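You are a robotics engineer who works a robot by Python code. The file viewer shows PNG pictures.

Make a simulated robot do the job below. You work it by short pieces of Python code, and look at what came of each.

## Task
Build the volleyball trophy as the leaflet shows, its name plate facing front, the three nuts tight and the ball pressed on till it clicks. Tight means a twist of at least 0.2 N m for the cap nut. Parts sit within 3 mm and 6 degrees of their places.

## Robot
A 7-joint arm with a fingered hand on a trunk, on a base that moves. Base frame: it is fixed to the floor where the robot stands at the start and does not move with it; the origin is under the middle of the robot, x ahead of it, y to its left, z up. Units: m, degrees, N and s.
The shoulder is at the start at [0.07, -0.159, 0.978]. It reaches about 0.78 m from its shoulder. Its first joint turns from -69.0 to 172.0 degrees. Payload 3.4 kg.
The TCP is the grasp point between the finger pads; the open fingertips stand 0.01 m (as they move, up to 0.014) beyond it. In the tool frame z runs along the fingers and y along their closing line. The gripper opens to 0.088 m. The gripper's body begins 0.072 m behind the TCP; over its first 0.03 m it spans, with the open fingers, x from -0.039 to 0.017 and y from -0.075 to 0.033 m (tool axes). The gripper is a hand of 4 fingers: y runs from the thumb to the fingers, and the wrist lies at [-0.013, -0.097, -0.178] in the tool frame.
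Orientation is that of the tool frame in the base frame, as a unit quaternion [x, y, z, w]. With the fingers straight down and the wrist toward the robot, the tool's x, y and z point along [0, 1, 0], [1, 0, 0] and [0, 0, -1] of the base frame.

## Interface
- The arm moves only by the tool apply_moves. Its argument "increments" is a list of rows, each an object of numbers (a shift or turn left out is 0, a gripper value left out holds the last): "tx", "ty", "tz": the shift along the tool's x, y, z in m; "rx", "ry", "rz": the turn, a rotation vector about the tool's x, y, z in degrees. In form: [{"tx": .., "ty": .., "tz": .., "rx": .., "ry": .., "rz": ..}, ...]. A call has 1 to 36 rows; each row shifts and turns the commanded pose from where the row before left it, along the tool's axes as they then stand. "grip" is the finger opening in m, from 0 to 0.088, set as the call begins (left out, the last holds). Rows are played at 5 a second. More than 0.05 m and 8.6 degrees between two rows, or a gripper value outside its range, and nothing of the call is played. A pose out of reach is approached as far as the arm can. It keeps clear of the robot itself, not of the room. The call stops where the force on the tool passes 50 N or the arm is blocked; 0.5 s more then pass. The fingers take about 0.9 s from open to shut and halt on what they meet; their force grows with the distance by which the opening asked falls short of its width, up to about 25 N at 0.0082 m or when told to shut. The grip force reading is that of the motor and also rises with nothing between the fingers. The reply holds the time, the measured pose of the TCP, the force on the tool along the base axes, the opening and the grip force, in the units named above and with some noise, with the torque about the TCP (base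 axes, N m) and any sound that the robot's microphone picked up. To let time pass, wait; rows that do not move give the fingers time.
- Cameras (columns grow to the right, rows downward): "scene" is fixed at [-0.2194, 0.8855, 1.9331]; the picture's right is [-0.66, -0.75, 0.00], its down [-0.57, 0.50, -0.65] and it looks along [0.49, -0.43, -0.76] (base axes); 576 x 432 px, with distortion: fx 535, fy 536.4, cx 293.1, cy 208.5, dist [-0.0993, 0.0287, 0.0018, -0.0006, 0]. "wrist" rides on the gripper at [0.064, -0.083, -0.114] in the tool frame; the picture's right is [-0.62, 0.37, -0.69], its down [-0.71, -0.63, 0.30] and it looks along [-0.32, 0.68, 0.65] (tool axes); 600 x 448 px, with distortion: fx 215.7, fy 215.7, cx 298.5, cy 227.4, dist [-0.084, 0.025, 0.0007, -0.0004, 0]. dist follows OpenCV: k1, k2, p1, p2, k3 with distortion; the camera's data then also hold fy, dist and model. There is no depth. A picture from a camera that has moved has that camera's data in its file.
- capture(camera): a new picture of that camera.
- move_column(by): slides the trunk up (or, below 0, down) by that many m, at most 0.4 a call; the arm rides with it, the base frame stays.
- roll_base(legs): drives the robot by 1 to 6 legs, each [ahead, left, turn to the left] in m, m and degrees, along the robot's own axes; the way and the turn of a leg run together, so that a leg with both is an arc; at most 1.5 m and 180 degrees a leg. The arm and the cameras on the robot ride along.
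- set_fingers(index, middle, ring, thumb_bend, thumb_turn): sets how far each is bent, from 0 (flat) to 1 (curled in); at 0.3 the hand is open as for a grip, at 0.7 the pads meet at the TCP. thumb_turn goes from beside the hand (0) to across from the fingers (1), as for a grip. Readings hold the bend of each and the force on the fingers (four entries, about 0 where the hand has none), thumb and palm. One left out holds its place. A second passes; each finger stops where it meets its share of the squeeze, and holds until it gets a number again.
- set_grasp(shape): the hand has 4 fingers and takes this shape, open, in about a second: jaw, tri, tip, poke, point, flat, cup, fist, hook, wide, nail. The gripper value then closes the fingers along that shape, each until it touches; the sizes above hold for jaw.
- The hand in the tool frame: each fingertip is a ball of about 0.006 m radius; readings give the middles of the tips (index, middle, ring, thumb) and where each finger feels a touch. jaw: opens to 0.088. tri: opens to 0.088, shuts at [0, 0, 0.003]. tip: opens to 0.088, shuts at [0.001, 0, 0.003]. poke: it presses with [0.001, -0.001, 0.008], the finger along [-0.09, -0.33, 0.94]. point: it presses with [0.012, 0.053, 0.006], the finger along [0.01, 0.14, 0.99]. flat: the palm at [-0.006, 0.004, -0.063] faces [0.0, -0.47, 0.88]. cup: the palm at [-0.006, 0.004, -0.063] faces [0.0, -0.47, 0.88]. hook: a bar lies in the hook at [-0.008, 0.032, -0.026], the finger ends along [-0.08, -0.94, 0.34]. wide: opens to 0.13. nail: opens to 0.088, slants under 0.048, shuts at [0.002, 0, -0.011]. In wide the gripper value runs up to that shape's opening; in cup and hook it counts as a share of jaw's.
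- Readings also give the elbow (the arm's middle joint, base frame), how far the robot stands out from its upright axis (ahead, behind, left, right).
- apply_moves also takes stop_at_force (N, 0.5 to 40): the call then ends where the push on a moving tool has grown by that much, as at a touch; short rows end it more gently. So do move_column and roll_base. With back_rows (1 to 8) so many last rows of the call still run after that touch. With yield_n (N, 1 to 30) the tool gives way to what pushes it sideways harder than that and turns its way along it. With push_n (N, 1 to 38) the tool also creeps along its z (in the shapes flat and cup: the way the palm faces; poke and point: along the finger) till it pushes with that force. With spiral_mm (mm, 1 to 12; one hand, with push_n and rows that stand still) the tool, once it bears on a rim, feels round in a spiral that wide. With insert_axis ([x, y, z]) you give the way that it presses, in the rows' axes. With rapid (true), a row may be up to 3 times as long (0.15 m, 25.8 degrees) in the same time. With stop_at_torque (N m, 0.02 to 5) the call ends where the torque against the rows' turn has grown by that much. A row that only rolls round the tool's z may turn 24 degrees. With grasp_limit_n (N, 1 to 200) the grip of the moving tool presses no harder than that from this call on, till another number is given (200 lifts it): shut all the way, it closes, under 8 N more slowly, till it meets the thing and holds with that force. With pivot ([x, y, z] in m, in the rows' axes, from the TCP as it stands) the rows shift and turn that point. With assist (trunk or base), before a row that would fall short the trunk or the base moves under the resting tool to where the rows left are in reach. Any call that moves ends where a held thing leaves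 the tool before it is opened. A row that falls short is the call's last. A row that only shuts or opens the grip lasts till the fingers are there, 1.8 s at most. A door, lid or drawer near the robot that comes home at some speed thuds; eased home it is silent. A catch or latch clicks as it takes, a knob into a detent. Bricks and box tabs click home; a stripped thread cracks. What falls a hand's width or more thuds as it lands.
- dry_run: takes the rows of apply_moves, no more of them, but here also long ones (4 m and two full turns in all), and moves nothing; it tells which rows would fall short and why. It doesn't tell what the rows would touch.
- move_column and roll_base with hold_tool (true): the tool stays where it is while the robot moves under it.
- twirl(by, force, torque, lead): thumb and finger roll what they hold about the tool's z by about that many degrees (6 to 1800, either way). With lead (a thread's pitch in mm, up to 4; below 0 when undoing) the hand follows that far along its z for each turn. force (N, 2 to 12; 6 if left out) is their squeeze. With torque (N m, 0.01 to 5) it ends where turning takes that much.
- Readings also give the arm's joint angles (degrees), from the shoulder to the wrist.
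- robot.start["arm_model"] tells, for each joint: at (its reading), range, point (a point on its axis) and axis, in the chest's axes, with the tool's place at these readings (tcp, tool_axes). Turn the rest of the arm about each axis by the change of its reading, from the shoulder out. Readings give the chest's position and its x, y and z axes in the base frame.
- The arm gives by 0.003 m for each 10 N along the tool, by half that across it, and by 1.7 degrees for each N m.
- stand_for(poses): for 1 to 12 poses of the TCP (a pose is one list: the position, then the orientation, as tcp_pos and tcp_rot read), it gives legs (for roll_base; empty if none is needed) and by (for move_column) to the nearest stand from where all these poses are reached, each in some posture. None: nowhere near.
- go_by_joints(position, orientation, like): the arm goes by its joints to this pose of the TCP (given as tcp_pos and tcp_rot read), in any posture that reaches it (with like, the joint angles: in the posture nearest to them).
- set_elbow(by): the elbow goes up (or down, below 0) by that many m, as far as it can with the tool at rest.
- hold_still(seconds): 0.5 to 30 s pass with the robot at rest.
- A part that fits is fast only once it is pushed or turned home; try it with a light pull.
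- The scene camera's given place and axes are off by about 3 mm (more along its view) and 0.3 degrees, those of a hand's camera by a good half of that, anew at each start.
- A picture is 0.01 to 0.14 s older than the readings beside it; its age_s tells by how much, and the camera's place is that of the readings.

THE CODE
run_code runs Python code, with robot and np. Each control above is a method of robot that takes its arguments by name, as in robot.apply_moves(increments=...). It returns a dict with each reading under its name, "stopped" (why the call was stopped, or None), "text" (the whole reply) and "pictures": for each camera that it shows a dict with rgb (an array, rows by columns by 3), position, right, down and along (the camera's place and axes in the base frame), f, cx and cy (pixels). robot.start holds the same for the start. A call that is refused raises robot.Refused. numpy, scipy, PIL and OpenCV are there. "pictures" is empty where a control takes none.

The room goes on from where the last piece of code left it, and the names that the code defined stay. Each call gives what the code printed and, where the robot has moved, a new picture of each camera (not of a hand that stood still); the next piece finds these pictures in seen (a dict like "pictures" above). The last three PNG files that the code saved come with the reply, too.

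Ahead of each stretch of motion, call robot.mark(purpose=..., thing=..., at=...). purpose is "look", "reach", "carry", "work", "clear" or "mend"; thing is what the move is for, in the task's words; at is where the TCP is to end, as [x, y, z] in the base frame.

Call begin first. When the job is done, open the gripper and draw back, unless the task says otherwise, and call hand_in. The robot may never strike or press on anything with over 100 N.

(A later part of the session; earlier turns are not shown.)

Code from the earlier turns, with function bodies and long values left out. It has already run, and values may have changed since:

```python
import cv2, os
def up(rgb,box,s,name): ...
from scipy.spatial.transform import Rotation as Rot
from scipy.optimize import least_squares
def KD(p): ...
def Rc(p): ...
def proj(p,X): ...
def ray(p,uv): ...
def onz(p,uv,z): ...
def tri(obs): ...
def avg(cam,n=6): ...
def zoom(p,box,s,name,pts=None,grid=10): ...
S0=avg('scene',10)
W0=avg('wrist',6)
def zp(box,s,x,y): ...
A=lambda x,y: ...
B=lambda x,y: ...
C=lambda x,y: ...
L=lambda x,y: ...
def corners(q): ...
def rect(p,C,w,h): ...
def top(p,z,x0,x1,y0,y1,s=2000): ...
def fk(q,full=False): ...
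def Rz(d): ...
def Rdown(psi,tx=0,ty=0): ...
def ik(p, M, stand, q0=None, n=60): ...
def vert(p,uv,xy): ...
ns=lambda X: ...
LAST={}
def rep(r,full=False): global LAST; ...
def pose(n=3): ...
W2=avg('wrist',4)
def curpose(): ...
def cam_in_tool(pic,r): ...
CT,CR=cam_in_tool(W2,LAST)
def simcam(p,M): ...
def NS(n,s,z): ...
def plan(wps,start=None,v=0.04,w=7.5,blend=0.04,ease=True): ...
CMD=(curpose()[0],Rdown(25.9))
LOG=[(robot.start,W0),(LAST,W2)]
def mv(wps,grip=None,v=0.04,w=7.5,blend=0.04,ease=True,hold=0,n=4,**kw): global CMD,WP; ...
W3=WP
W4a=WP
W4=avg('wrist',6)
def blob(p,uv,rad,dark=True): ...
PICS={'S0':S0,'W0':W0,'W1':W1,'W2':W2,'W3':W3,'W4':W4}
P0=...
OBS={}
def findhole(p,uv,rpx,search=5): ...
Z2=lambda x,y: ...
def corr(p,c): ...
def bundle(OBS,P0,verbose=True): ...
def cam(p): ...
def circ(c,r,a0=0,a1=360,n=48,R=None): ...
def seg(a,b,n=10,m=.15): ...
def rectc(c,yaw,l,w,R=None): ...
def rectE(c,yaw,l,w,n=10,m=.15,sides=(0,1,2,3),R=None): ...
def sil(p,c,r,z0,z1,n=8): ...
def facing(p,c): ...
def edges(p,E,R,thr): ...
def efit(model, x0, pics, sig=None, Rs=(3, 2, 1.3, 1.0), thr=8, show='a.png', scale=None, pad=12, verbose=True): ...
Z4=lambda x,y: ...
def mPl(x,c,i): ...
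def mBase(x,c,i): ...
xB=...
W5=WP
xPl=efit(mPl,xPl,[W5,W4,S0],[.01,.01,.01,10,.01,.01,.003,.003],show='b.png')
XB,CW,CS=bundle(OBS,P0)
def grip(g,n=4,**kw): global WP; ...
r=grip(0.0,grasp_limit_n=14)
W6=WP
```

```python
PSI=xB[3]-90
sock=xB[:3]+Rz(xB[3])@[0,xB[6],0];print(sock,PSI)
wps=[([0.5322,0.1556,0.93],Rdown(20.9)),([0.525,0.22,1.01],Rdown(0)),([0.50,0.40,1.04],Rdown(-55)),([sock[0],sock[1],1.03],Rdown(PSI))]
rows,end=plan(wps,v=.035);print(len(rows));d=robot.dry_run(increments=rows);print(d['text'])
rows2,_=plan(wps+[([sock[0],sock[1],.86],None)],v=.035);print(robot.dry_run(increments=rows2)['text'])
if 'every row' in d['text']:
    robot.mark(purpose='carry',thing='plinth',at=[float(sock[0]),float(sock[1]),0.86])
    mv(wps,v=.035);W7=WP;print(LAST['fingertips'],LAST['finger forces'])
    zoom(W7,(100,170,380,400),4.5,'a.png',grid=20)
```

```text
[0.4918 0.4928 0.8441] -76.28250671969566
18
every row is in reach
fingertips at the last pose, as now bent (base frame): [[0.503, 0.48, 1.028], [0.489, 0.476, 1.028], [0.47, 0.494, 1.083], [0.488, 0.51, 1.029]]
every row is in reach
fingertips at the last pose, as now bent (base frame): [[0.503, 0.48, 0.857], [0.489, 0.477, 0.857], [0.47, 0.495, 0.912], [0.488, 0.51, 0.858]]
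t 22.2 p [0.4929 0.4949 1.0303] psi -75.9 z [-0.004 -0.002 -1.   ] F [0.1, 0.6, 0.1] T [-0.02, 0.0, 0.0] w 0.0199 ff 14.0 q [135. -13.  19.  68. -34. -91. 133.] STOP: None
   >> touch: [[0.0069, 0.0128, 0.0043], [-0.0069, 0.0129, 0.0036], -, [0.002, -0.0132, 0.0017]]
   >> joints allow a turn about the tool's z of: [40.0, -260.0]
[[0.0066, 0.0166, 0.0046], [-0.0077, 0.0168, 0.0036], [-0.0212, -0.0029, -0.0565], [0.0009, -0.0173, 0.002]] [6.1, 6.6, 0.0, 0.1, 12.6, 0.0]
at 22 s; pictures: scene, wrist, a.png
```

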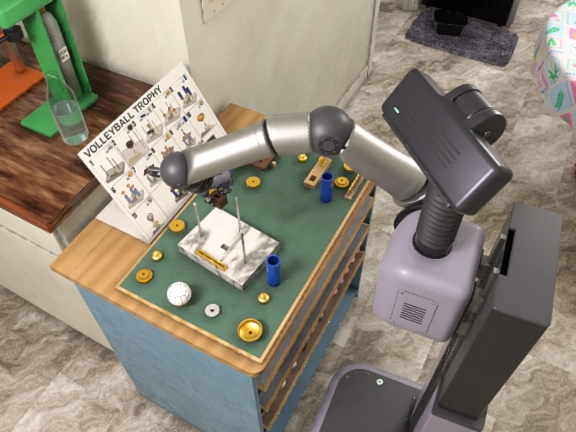

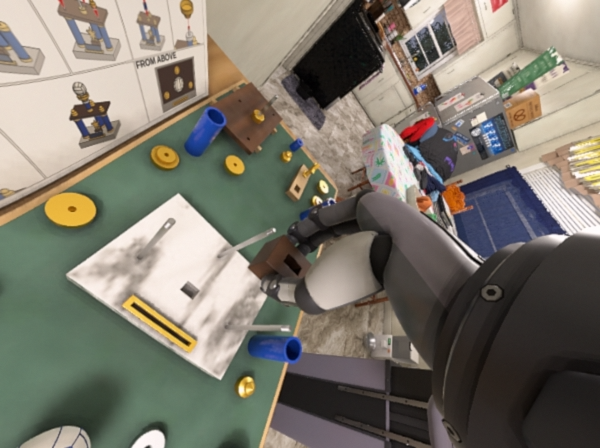

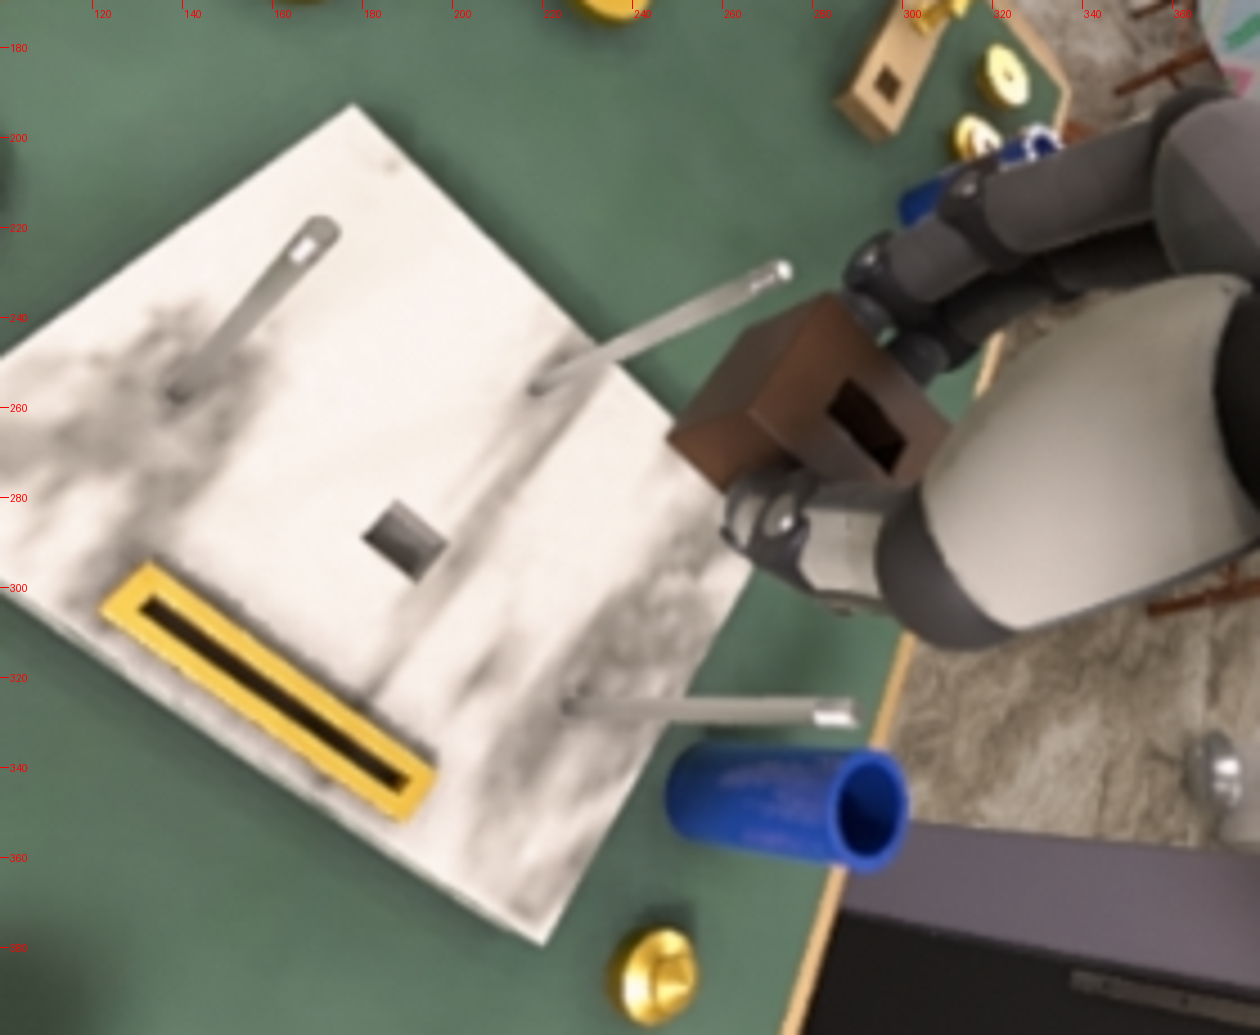

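```python
PICS['W7']=W7;PICS['W6']=W6
HANDPOLY=np.array([[228,350],[232,310],[250,295],[245,262],[275,228],[290,205],[355,185],[380,185],[480,255],[600,220],[600,448],[435,448],[425,365],[385,300],[300,335],[250,352]],np.int32)
HM=np.zeros((448,600),np.uint8);cv2.fillPoly(HM,[HANDPOLY],1)
G={'bx':xB[0],'by':xB[1],'bz':.842,'byaw':xB[3],'bL':.209,'bW':.153,'so':.0135,'sL':.020,'sW':.014,'ho':.0625,'hL':.092,'hW':.016,'hh':.008,'tL':.078,'tW':.005,
'rx':.0718,'ry':.021,'rb':-.0485,'rr':.003,'capz':.826,'capr':.0205,'stepr':.0135,'colz':.903,'colr':.0172,'coli':.0137}
for k in ['cf1','cf2','cf3','cs1','cs2','cs3']: G[k+'x'],G[k+'y']=XB[k][:2]
for k,uv in [('c1',B(1108,562)),('c2',A(860,571)),('c3',A(38,443))]: G[k+'x'],G[k+'y']=onz(cam(S0),uv,.903)[:2]
G['c2x'],G['c2y']=onz(cam(W4),Z4(413,399),.903)[:2];G['c3x'],G['c3y']=onz(cam(W3),zp((100,240),6,601,272),.903)[:2]
G['cs1x'],G['cs1y']=onz(cam(W3),OBS['cs1','W3'],.826)[:2]
Z7=lambda x,y:zp((100,170),4.5,x,y)
for u in [(148,603),(402,785),(150,562),(100,608),(405,822),(437,773)]: print(Rz(-xB[3])@(onz(cam(W7),Z7(*u),.850)-xB[:3]))
def rods(g):
    M=Rz(g['byaw']);o=np.array([g['bx'],g['by'],g['bz']]);return [o+M@[g['rx'],g['ry'],0],o+M@[-g['rx'],g['ry'],0],o+M@[0,g['rb'],0]]
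def gm(g,c,items):
    E=[];M=Rz(g['byaw']);o=np.array([g['bx'],g['by'],g['bz']])
    for it in items:
        if it=='base': E+=[rectE(o,g['byaw'],g['bL'],g['bW'],14,.06)]
        elif it=='sock': E+=[rectE(o+M@[0,g['so'],0],g['byaw'],g['sL'],g['sW'],4,.25)]
        elif it=='slot': E+=[rectE(o+M@[0,g['ho'],g['hh']],g['byaw'],g['tL'],g['tW'],8,.1,(0,2)),rectE(o+M@[0,g['ho'],g['hh']],g['byaw'],g['tL'],g['tW'],2,.4,(1,3))]
        elif it[:3]=='rod': E+=[sil(c,rods(g)[int(it[3])],g['rr'],g['bz']+.05,g['bz']+.115,6)]
        elif it[:2]=='cf':
            cc=[g[it+'x'],g[it+'y'],g['capz']];E+=[circ(cc,g['capr'],n=24)]
        elif it[:2]=='cs':
            cc=[g[it+'x'],g[it+'y'],g['capz']];E+=[circ(cc,g['stepr'],n=20)]
        else:
            cc=[g[it+'x'],g[it+'y'],g['colz']];f=facing(c,cc);E+=[circ(cc,g['coli'],n=24),circ(cc,g['colr'],f+100,f+260,n=12)]
    return np.vstack(E)
VIS={'S0':['base','sock','cf1','cf2','cf3','c1','c2','c3','rod0','rod2'],'W0':['cf3'],'W1':['cf3','cf2'],'W2':['base','sock','slot','cf1','cf2','cs2'],'W3':['cf2','cs1','c3'],'W4':['cf3','cs3','c2','c3','cf2','cf1'],'W5':['cf2','cf3','cs3','c2'],'W7':['base','sock','slot','cf1','cf2','c1','c3','rod0','rod1','rod2']}
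PERT={}
def gfit(G,VIS,Rs=(4,2.5,1.5,1.0),psig=(.0003,.0004),fixcam=False):
    global CW,CS
    ks=list(G);ns_=list(VIS);sg=np.array([3 if 'yaw' in k else .005 for k in ks]);x0=np.array([G[k] for k in ks])
    SG=np.r_[sg,[.0018]*3,[.003]*3,[.004]*3,[.005]*3,np.tile([psig[0]]*3+[psig[1]]*3,len(ns_))];X0=np.r_[x0,np.zeros(12+6*len(ns_))]
    x=np.r_[x0,CW,CS,np.ravel([PERT.get(n,np.zeros(6)) for n in ns_])];nk=len(ks)
    def cams(x): return {n:(corr(PICS[n],x[nk+6:nk+12]) if n[0]=='S' else corr(corr(PICS[n],x[nk:nk+6]),x[nk+12+6*i:nk+18+6*i])) for i,n in enumerate(ns_)}
    for n in ns_: edges(PICS[n],circ([.5,.3,.8],.01),1,1)
    for R in Rs:
        g=dict(zip(ks,x));cs_=cams(x);ob={}
        for n in ns_:
            u,nn,ok=edges(cs_[n],gm(g,cs_[n],VIS[n]),R if n[0]!='S' else min(R,1.5),10)
            if n[0]=='W': ok&=HM[np.clip(u[:,1],0,447).astype(int),np.clip(u[:,0],0,599).astype(int)]==0
            ob[n]=(u,nn,ok)
        def res(y,split=False):
            x=X0+y*SG;g=dict(zip(ks,x));cs_=cams(x)
            e=[((proj(cs_[n],gm(g,cs_[n],VIS[n])[:,:3])-ob[n][0])*ob[n][1]).sum(1)[ob[n][2]] for n in ns_]
            if split: return e
            e=np.concatenate(e)/.5;k=max(.6,R*.7);e=np.sign(e)*k*np.sqrt(np.log1p((e/k)**2))
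            return np.r_[e,y]
        r=least_squares(res,(x-X0)/SG,max_nfev=8);x=X0+r.x*SG
    sd=np.sqrt(np.diag(np.linalg.inv(r.jac.T@r.jac)))*SG
    CW,CS=x[nk:nk+6],x[nk+6:nk+12]
    print('CW',CW,sd[nk:nk+6],'\nCS',CS)
    for i,(n,e) in enumerate(zip(ns_,res(r.x,True))): PERT[n]=x[nk+12+6*i:nk+18+6*i];print(n,len(e),round(float(np.median(np.abs(e))),2),PERT[n])
    g=dict(zip(ks,map(float,x[:nk])));print({k:round(v,4) for k,v in g.items()});return g
import time;t0=time.time()
G=gfit(G,VIS);print(time.time()-t0)
zoom(W7,(30,100,330,400),4.5,'a.png',pts=proj(cam(W7),gm(G,cam(W7),VIS['W7'])[:,:3]),grid=20)
```

```text
[0.0417 0.0656 0.0059]
[-0.0376  0.0658  0.0059]
[0.0482 0.0586 0.0059]
[0.0486 0.072  0.0059]
[-0.0442  0.0723  0.0059]
[-0.0438  0.0589  0.0059]
CW [ 0.0018  0.0023 -0.0007 -0.001   0.0011 -0.0004] [0.001  0.0006 0.001  0.0008 0.0009 0.0006] 
CS [-0.0002  0.0053  0.0005 -0.0018 -0.0001  0.0029]
S0 264 0.11 [-0. -0. -0.  0.  0.  0.]
W0 24 0.09 [-0.0004  0.0001 -0.0005 -0.0001 -0.0004  0.    ]
W1 36 0.12 [ 0.0004  0.0001  0.0004  0.0001  0.0004 -0.0001]
W2 149 0.1 [ 0.0001 -0.      0.0001  0.0001  0.0001  0.    ]
W3 80 0.09 [-0.0004 -0.0004 -0.0001  0.0001 -0.0002  0.0002]
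W4 157 0.12 [-0.0007  0.0006 -0.0001 -0.0002 -0.0002 -0.0003]
W5 73 0.1 [ 0.0009 -0.0003  0.0002  0.      0.0002  0.0002]
W7 212 0.1 [ 0.0002 -0.      0.      0.      0.0001  0.    ]
{'bx': 0.4963, 'by': 0.4796, 'bz': 0.8423, 'byaw': 13.6758, 'bL': 0.2102, 'bW': 0.1536, 'so': 0.0136, 'sL': 0.0205, 'sW': 0.0144, 'ho': 0.0628, 'hL': 0.092, 'hW': 0.016, 'hh': 0.0273, 'tL': 0.0721, 'tW': 0.0048, 'rx': 0.0724, 'ry': 0.0199, 'rb': -0.0484, 'rr': 0.0029, 'capz': 0.8267, 'capr': 0.0201, 'stepr': 0.0129, 'colz': 0.9009, 'colr': 0.017, 'coli': 0.0132, 'cf1x': 0.6452, 'cf1y': 0.5405, 'cf2x': 0.6356, 'cf2y': 0.2899, 'cf3x': 0.4992, 'cf3y': 0.0368, 'cs1x': 0.6836, 'cs1y': 0.4033, 'cs2x': 0.5716, 'cs2y': 0.6936, 'cs3x': 0.4723, 'cs3y': 0.0983, 'c1x': 0.349, 'c1y': 0.4525, 'c2x': 0.4617, 'c2y': 0.1701, 'c3x': 0.6918, 'c3y': 0.3412}
26.792707920074463
at 22 s; pictures: a.png
```

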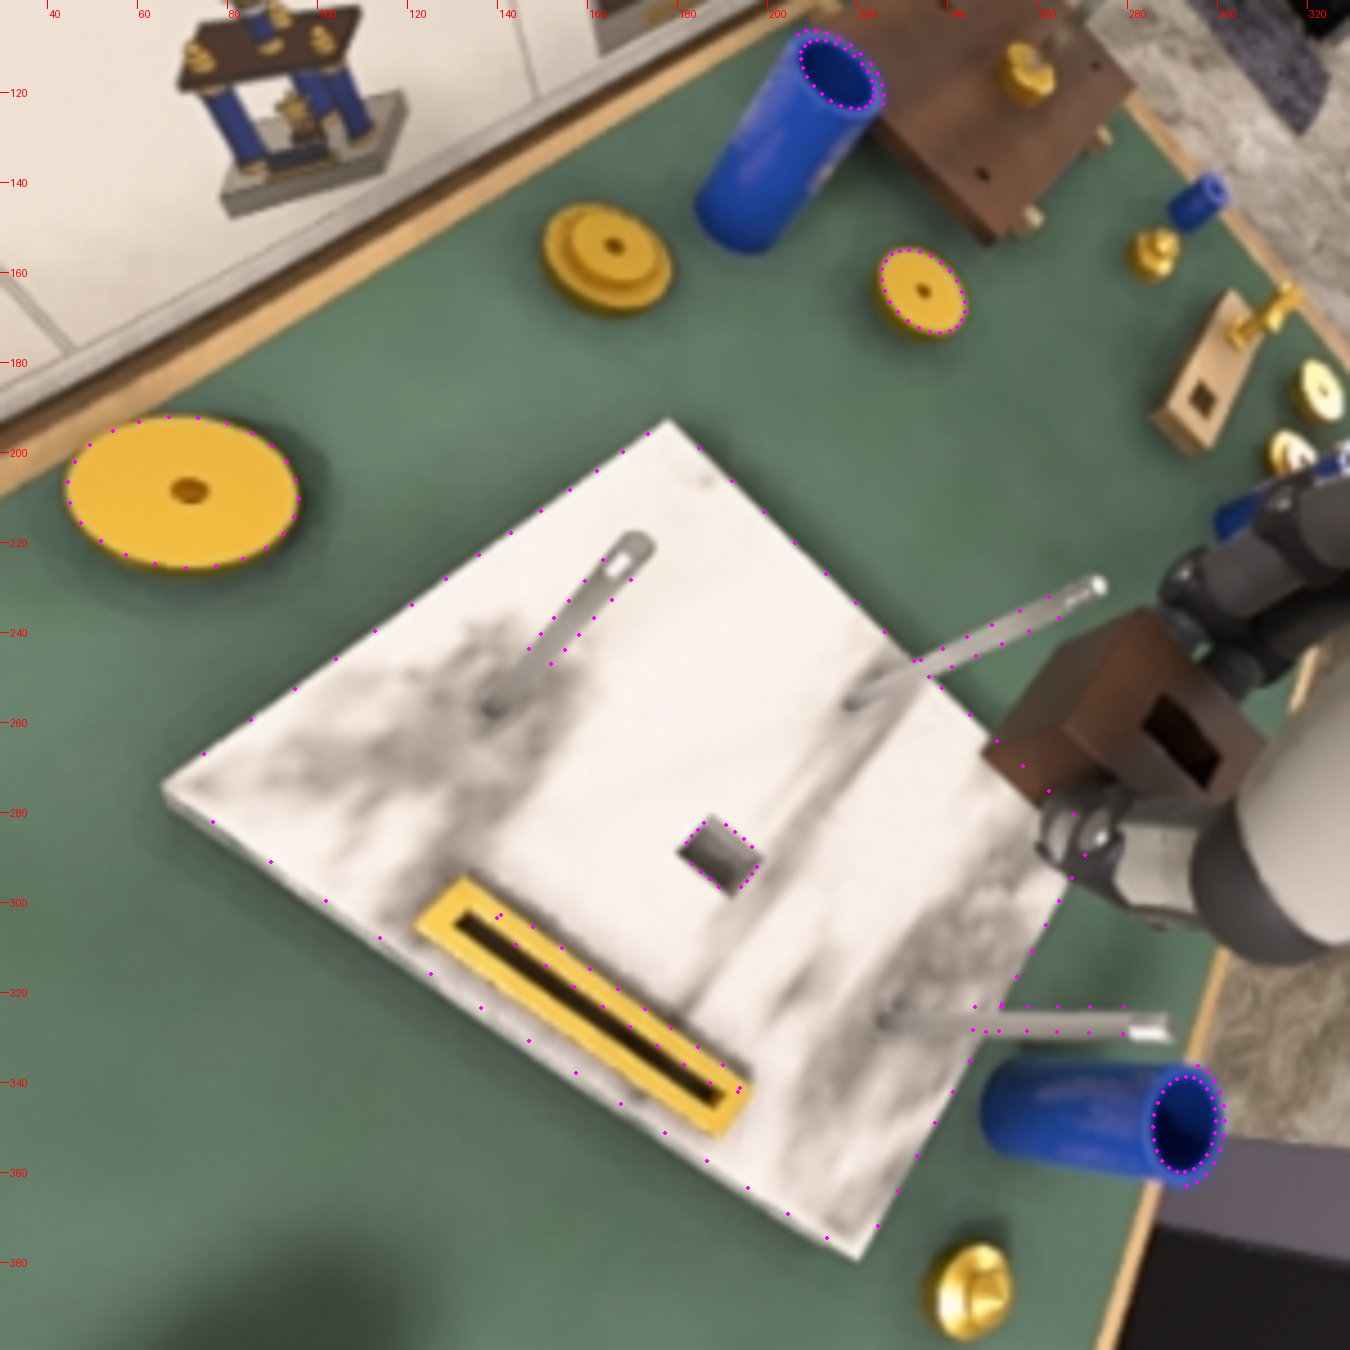

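```python
_gm=gm
def gm(g,c,items):
    E=[];M=Rz(g['byaw']);o=np.array([g['bx'],g['by'],g['bz']])
    for it in items:
        if it[:4]=='base' and len(it)>4: E+=[rectE(o,g['byaw'],g['bL'],g['bW'],14,.06,[int(s) for s in it[4:]])]
        elif it=='hold': E+=[rectE(o+M@[0,g['ho'],g['hh']],g['byaw'],g['hL'],g['hW'],8,.1,(0,2)),rectE(o+M@[0,g['ho'],g['hh']],g['byaw'],g['hL'],g['hW'],3,.3,(1,3))]
        else: E+=[_gm(g,c,[it])]
    return np.vstack(E)
G.update(ho=.0645,hh=.008,tL=.079,tW=.0045,hL=.092,hW=.0135,bW=.153)
VIS['W7']=['base123','sock','slot','hold','cf1','cf2','c1','c3','rod0','rod1','rod2'];VIS['W2']=['base123','sock','slot','hold','cf1','cf2']
G['cs2x'],G['cs2y']=onz(cam(W2),OBS['cs2','W2'],.8267)[:2]
G=gfit(G,VIS,Rs=(1.6,1.2,1.0),psig=(.0005,.0005))
zoom(W7,(30,100,330,400),4.5,'a.png',pts=proj(cam(W7),gm(G,cam(W7),VIS['W7'])[:,:3]),grid=20)
cts=np.array([cam_in_tool(p_,r_)[0] for r_,p_ in LOG]);CT=cts.mean(0);CR=Rot.from_matrix([cam_in_tool(p_,r_)[1] for r_,p_ in LOG]).mean().as_matrix();print(CT,cts.std(0),CR)
def tool(p):
    M=Rc(p)@CR.T;return p['position']-M@CT,M
def toolcam(p):
    c=dict(p);c['position']=CT.copy();c['right'],c['down'],c['along']=CR.T;c=corr(c,CW);c['done']=True;return c
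FL=np.diag([1,-1,-1.])  # object z up when tool z down
def Robj(rv): return Rot.from_rotvec(np.radians(rv)).as_matrix()@FL
def mPlH(x,c,i):
    R_=Robj(x[3:6]);o=x[:3];T=rectc(o,0,x[6],x[7],R_);Bm=rectc(o-R_[:,2]*x[8],0,x[6],x[7],R_)
    # object +x = tool +x (camera side), object +y = tool -y (thumb side)
    return np.vstack([rectE(o,0,x[9],x[10],5,.2,R=R_),seg(T[0],T[3],8),seg(T[3],T[2],8,.1),seg(T[0],T[0]*.65+T[1]*.35,4),seg(T[0],Bm[0],8),seg(T[3],Bm[3],8),seg(Bm[0],Bm[3],8),seg(Bm[0],Bm[0]*.6+Bm[1]*.4,5)])
tc=toolcam(W7);m0=onz(tc,Z7(867,427),-.007);print(m0)
xh=efit(mPlH,[*m0,0,0,0,.036,.026,.024,.0142,.0073],[tc],[.002,.002,.002,4,4,4,.0004,.0004,.004,.0004,.0004],thr=5,show='b.png')
```

```text
CW [ 0.0017  0.0021 -0.0004 -0.0007  0.0009 -0.0003] [0.0011 0.0006 0.001  0.0009 0.0011 0.0008] 
CS [-0.0004  0.0048  0.0008 -0.0022 -0.0001  0.0028]
S0 264 0.11 [ 0.  0.  0.  0. -0.  0.]
W0 24 0.06 [-0.0006  0.0001 -0.0007 -0.0001 -0.0003  0.    ]
W1 36 0.11 [ 0.0005  0.0001  0.0004  0.0001  0.0003 -0.0001]
W2 146 0.07 [ 0.0003 -0.      0.0001 -0.      0.0002  0.    ]
W3 80 0.08 [-0.0006 -0.0004 -0.0002  0.0001 -0.0002  0.0001]
W4 157 0.12 [-0.0007  0.0007  0.     -0.0001 -0.0001 -0.0003]
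W5 73 0.09 [ 0.001  -0.0003  0.0002  0.      0.0001  0.0003]
W7 226 0.09 [ 0.0001  0.      0.0001  0.      0.     -0.0001]
{'bx': 0.4964, 'by': 0.48, 'bz': 0.8423, 'byaw': 13.6997, 'bL': 0.2101, 'bW': 0.1541, 'so': 0.0132, 'sL': 0.0205, 'sW': 0.0144, 'ho': 0.0643, 'hL': 0.0937, 'hW': 0.0142, 'hh': 0.0079, 'tL': 0.0808, 'tW': 0.0043, 'rx': 0.0723, 'ry': 0.0196, 'rb': -0.0487, 'rr': 0.0029, 'capz': 0.8267, 'capr': 0.0201, 'stepr': 0.0129, 'colz': 0.9008, 'colr': 0.017, 'coli': 0.0132, 'cf1x': 0.6453, 'cf1y': 0.5405, 'cf2x': 0.6357, 'cf2y': 0.29, 'cf3x': 0.4994, 'cf3y': 0.037, 'cs1x': 0.6838, 'cs1y': 0.4035, 'cs2x': 0.5704, 'cs2y': 0.6884, 'cs3x': 0.4726, 'cs3y': 0.0985, 'c1x': 0.3494, 'c1y': 0.4525, 'c2x': 0.4619, 'c2y': 0.1702, 'c3x': 0.6919, 'c3y': 0.3414}
[ 0.0646 -0.0833 -0.1138] [0.0008 0.0008 0.0007] [[-0.6203 -0.7141 -0.3244]
 [ 0.3675 -0.63    0.6841]
 [-0.6929  0.3052  0.6532]]
[-0.0017 -0.0005 -0.007 ]
fit [-0.0023  0.0003 -0.0063 -1.9962 -1.3289 -0.0723  0.0359  0.0258  0.0239  0.0151  0.0073] 
  sd [0.0011 0.0016 0.002  1.8925 1.0018 0.7683 0.0006 0.0007 0.0015 0.0005 0.0003] n 66 med 0.14
at 22 s; pictures: a.png, b.png
```

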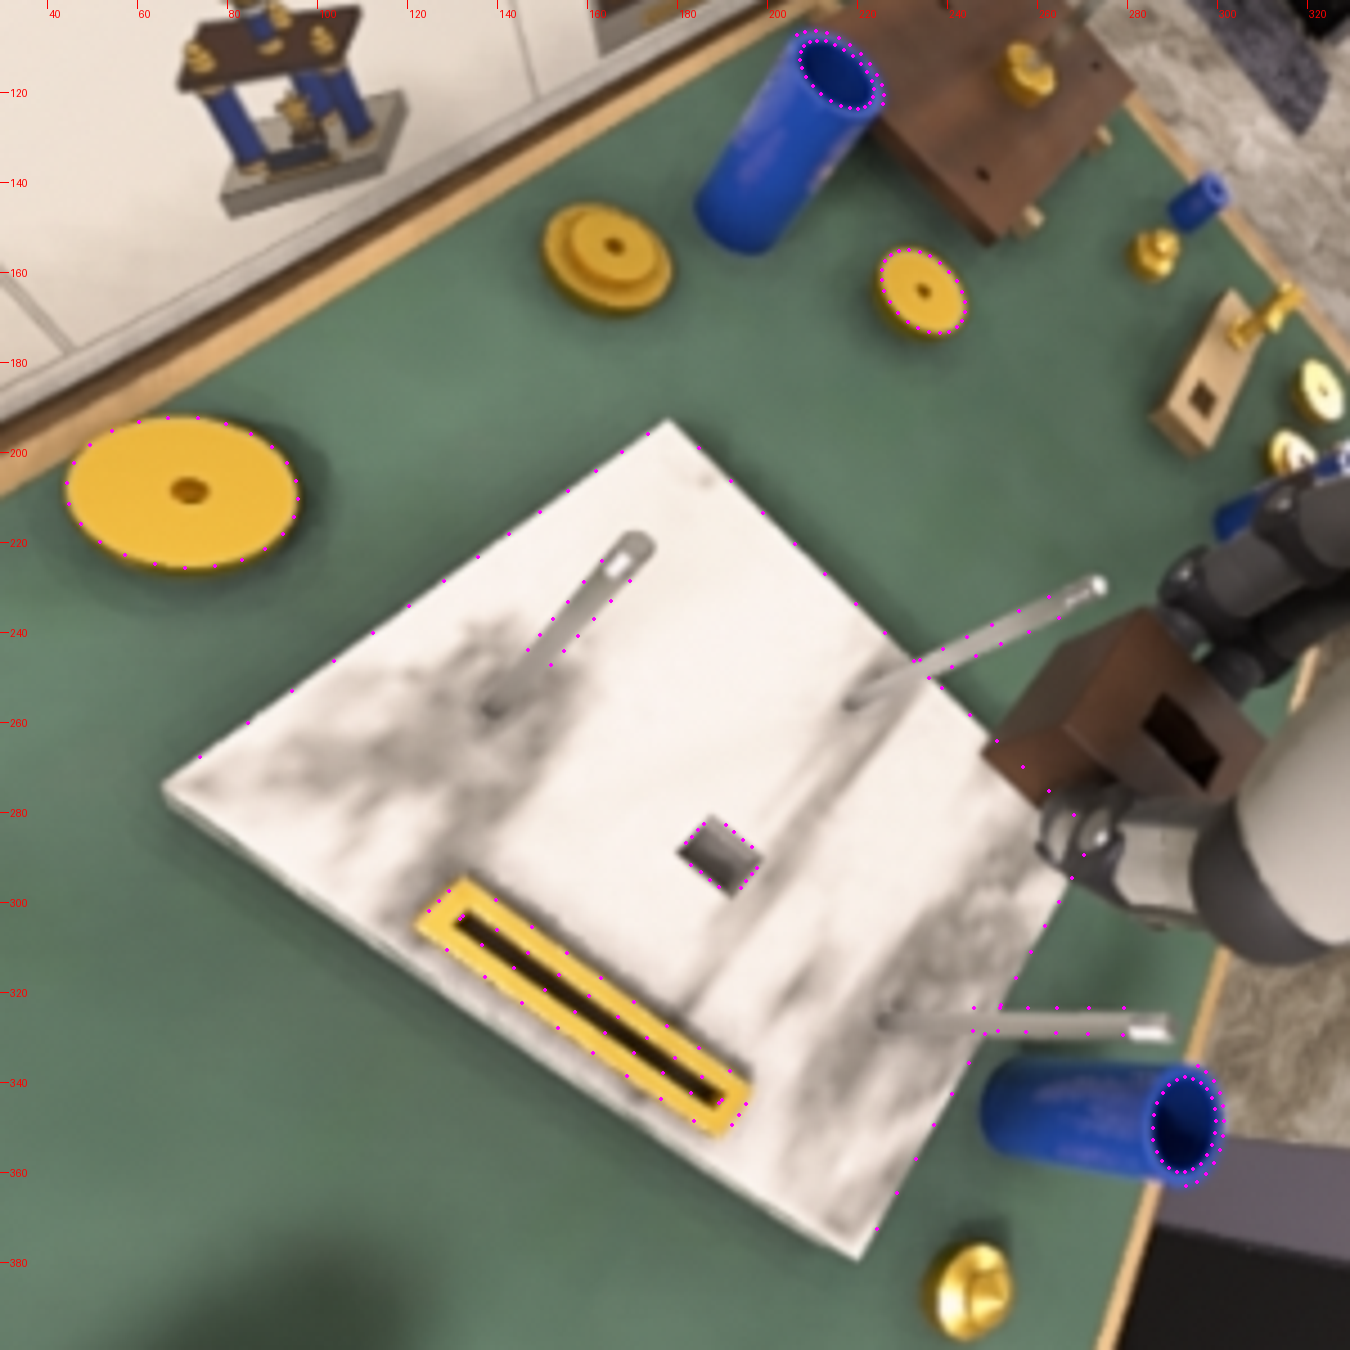

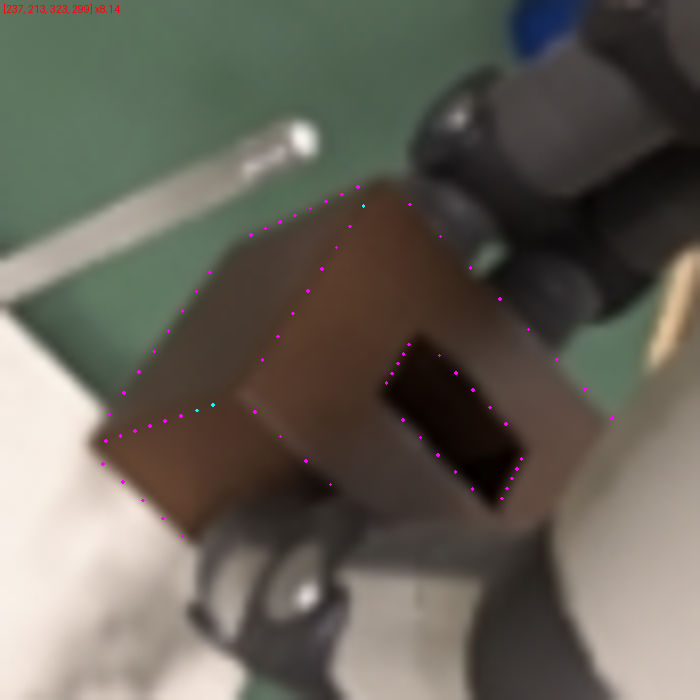

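```python
def BF(g=None):
    g=g or G;return np.array([g['bx'],g['by'],g['bz']]),Rz(g['byaw'])
def locate(p,items,show='a.png',sig=(.002,.002,.0007,.3),g0=None,Rs=(4,2.5,1.5,1)):
    g0=g0 or G
    def m(x,c,i):
        g=dict(g0);g['bx'],g['by'],g['bz'],g['byaw']=x;return gm(g,c,items)
    x=efit(m,[g0['bx'],g0['by'],g0['bz'],g0['byaw']],[p],sig,Rs=Rs,show=show,thr=12)
    g=dict(g0);g['bx'],g['by'],g['bz'],g['byaw']=x;print('  base shift',x-[G['bx'],G['by'],G['bz'],G['byaw']]);return g
def toolfor(pt,Rt,Pw,Rw):
    M=Rw@Rt.T;return np.array(Pw)-M@pt,M
Rh=Robj(xh[3:6]*.7);tipH=xh[:3]-Robj(xh[3:6])[:,2]*.030
o,M=BF();sock=o+M@[0,G['so'],0]
pT,MT=toolfor(tipH,Rh,sock+[0,0,.012],M);print(tipH,pT,MT)
tp,tM=tool(W7);print('tracking err',tp-CMD[0],np.degrees(Rot.from_matrix(tM@CMD[1].T).as_rotvec()))
mv([(pT+[0,0,.07],MT),(pT,MT)],v=.025);W8=WP
tp,tM=tool(W8);print('tracking err',tp-CMD[0],np.degrees(Rot.from_matrix(tM@CMD[1].T).as_rotvec()))
g8=locate(W8,['base1','slot','hold','rod2'])
xh=efit(mPlH,xh,[toolcam(W8)],[.002,.001,.001,4,4,4,.0002,.0002,.001,.0004,.0004],thr=5,show='b.png')
tipH=xh[:3]-Robj(xh[3:6])[:,2]*.030;o,M=BF(g8);print('tip rel socket',M.T@(tp+tM@tipH-o)-[0,G['so'],0],np.degrees(Rot.from_matrix(M.T@tM@Robj(xh[3:6])).as_rotvec()))
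```

```text
[-0.003   0.0013  0.0237] [0.4956 0.4941 0.8781] [[ 0.9717  0.2361  0.01  ]
 [ 0.2358 -0.9714  0.0275]
 [ 0.0162 -0.0244 -0.9996]]
tracking err [-0.0002  0.0005  0.0013] [-0.1541  0.2079  0.175 ]
t 24.6 p [0.4933 0.4958 0.8798] psi -76.0 z [ 0.013  0.024 -1.   ] F [0.0, 0.1, -0.6] T [-0.01, 0.03, -0.03] w 0.0198 ff 13.5 q [119. -16.  14.  70. -36. -74. 142.] STOP: None
   >> touch: [[0.0074, 0.0131, 0.0036], [-0.0083, 0.0133, 0.003], -, [0.0009, -0.0138, 0.002]]
   >> joints allow a turn about the tool's z of: [60.0, -60.0]
tracking err [-0.0009  0.0007  0.0013] [-0.0009  0.0698  0.2434]
fit [ 0.4968  0.4803  0.8426 13.7849] 
  sd [0.0002 0.0002 0.0004 0.1467] n 60 med 0.22
  base shift [0.0004 0.0003 0.0003 0.0852]
fit [-0.0023  0.0001 -0.0064 -1.2552 -1.2408  0.6972  0.0361  0.0258  0.0243  0.0149  0.0075] 
  sd [0.0005 0.0006 0.0008 1.6528 0.7524 0.6525 0.0005 0.0002 0.001  0.0004 0.0005] n 67 med 0.1
tip rel socket [-0.0012  0.0011  0.0132] [ 0.1631  0.3879 -0.5846]
at 25 s; pictures: scene, wrist, a.png, b.png
```

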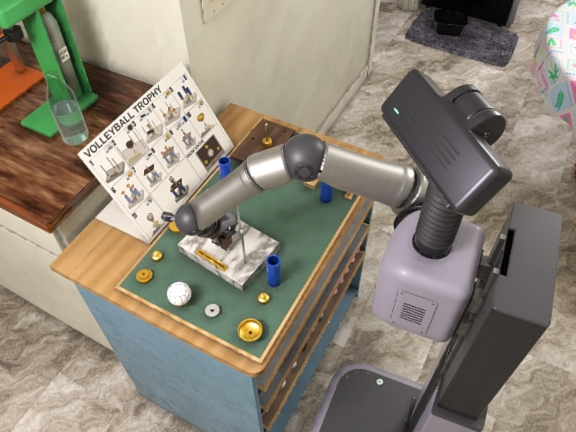

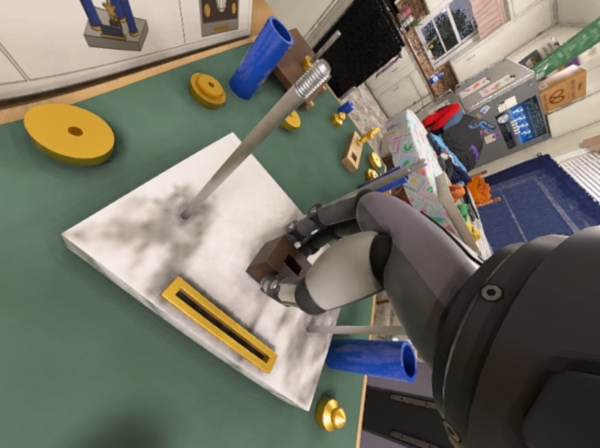

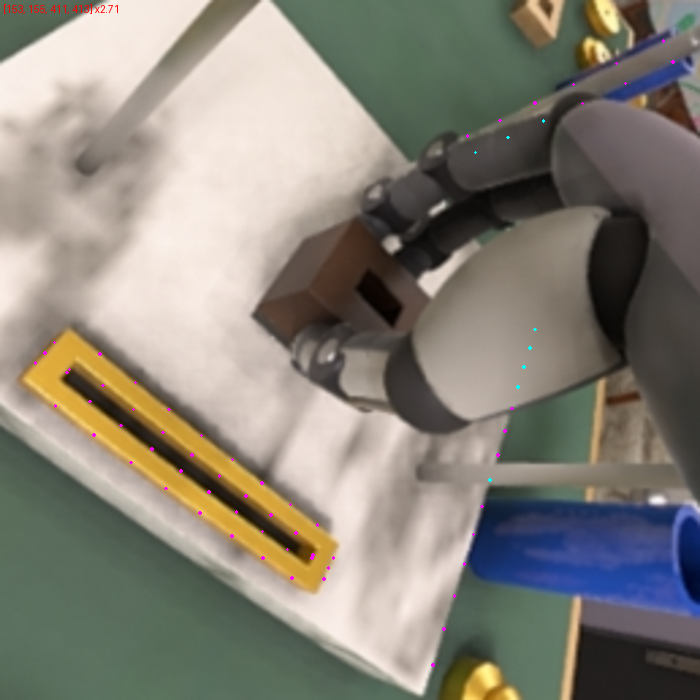

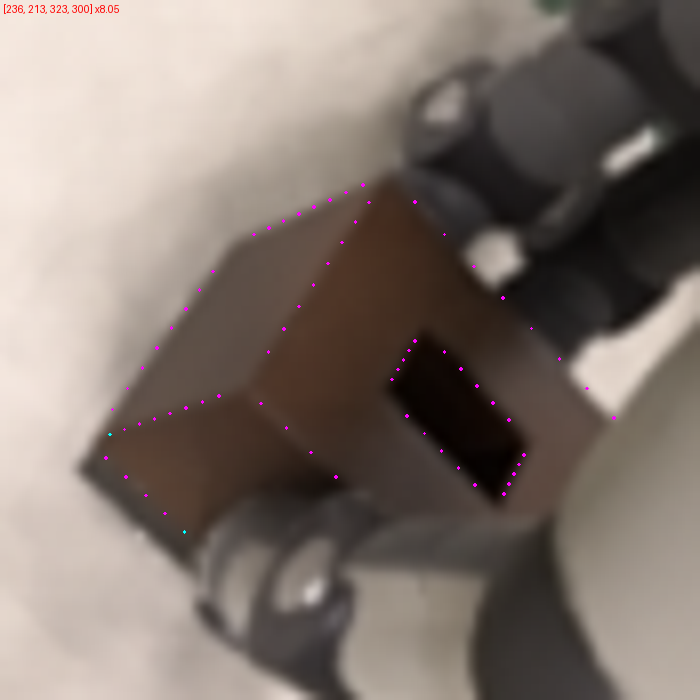

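```python
p,M0=CMD;dp=M@[.0012,-.0011,0];M1=Rz(.4)@M0
mv([(p+dp+[0,0,-.005],M1),(p+dp+[0,0,-.0215],M1)],v=.003,blend=.001,ease=False,stop_at_force=4)
W9=WP;tp,tM=tool(W9);print('plinth bottom above base',(tp+tM@(xh[:3]-Robj(xh[3:6])[:,2]*.024))[2]-G['bz'],LAST['finger forces'])
zoom(W9,(200,190,350,330),7,'a.png',pts=proj(toolcam(W9),mPlH(xh,0,0)[:,:3]))
```

```text
t 26.6 p [0.497  0.4937 0.8581] psi -76.0 z [ 0.011  0.024 -1.   ] F [-1.3, 0.2, 1.4] T [-0.02, -0.01, -0.02] w 0.0196 ff 13.9 q [116. -16.  13.  68. -36. -72. 143.] STOP: None
   >> touch: [[0.0082, 0.0132, 0.0039], [-0.0088, 0.0123, 0.0027], -, [-0.0003, -0.0124, 0.0018]]
   >> joints allow a turn about the tool's z of: [60.0, -50.0]
plinth bottom above base -0.0004929720412027994 [7.2, 6.3, 0.0, 0.1, 13.5, 0.1]
at 27 s; pictures: scene, wrist, a.png
```

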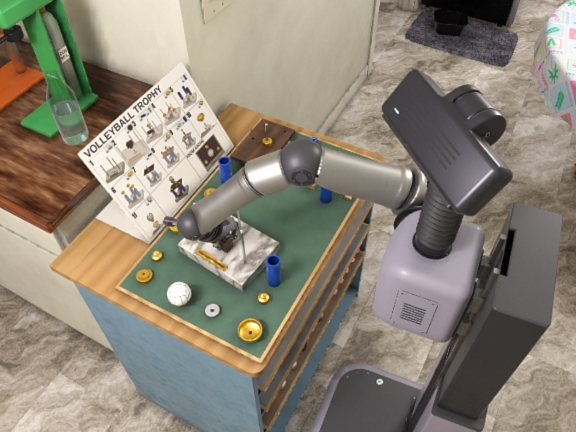

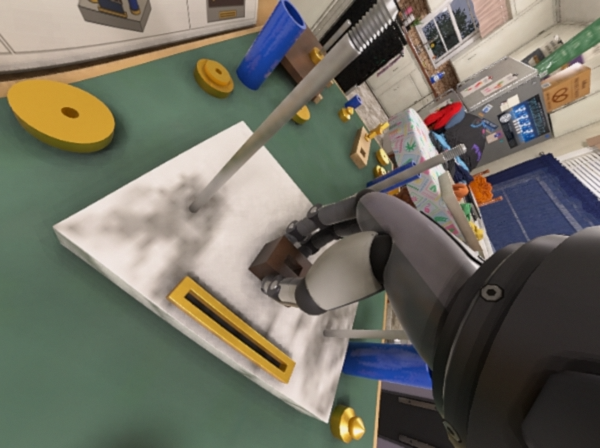

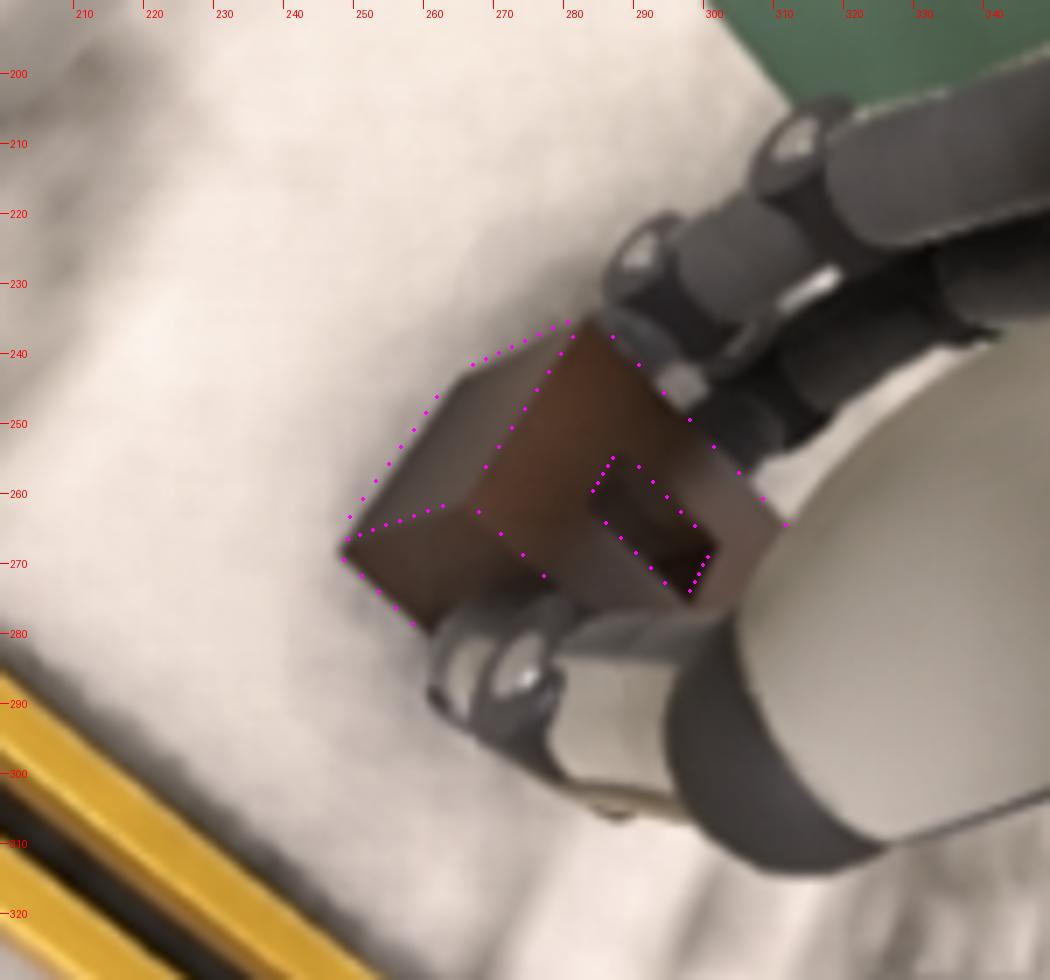

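```python
p,M0=CMD
mv([(p+[0,0,-.004],M0)],v=.001,blend=.001,ease=False,stop_at_force=4)
W9b=WP;tp,tM=tool(WP);print('plinth bottom above base',(tp+tM@(xh[:3]-Robj(xh[3:6])[:,2]*.024))[2]-G['bz'],LAST['finger forces'])
# measure star and plate from the views taken so far
for n in ['W0','W1','W4','W5','W6','S0']:
    print(n,proj(cam(PICS[n]),[.556,.094,.826]),proj(cam(PICS[n]),[.556,.094,.88]))
zoom(W0,(10,180,110,260),10,'a.png');zoom(W6,(290,280,390,360),10,'b.png');zoom(W4,(80,360,220,448),8,'c.png')
```

```text
t 28.0 p [0.4967 0.4938 0.8576] psi -76.0 z [ 0.013  0.024 -1.   ] F [-1.4, -0.2, 2.5] T [-0.04, 0.0, 0.01] w 0.0197 ff 13.8 q [116. -16.  13.  68. -36. -72. 143.] STOP: stopped in row 4: the force on the tool changed by as much as was asked; the commanded pose now lies on the row's line, as far along as the tool got
   >> touch: [[0.0077, 0.0126, 0.0025], [-0.0083, 0.0129, 0.003], -, [-0.0003, -0.0134, 0.0012]]
   >> joints allow a turn about the tool's z of: [60.0, -40.0]
   >> stopped in row 4: the force on the tool changed by as much as was asked; the commanded pose now lies on the row's line, as far along as the tool got
plinth bottom above base -0.0009985709646351815 [7.6, 6.5, 0.1, 0.0, 13.9, 0.0]
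W0 [ 60.2713 222.0704] [ 55.8924 203.7769]
W1 [ 69.5304 251.8314] [ 67.6435 243.341 ]
W4 [249.4174 319.7924] [276.9323 319.2673]
W5 [322.4208 317.1605] [379.7939 313.9291]
W6 [320.749  317.3723] [377.859  314.0738]
S0 [322.4444 163.6728] [323.186 150.152]
at 28 s; pictures: scene, wrist, a.png, b.png, c.png
```

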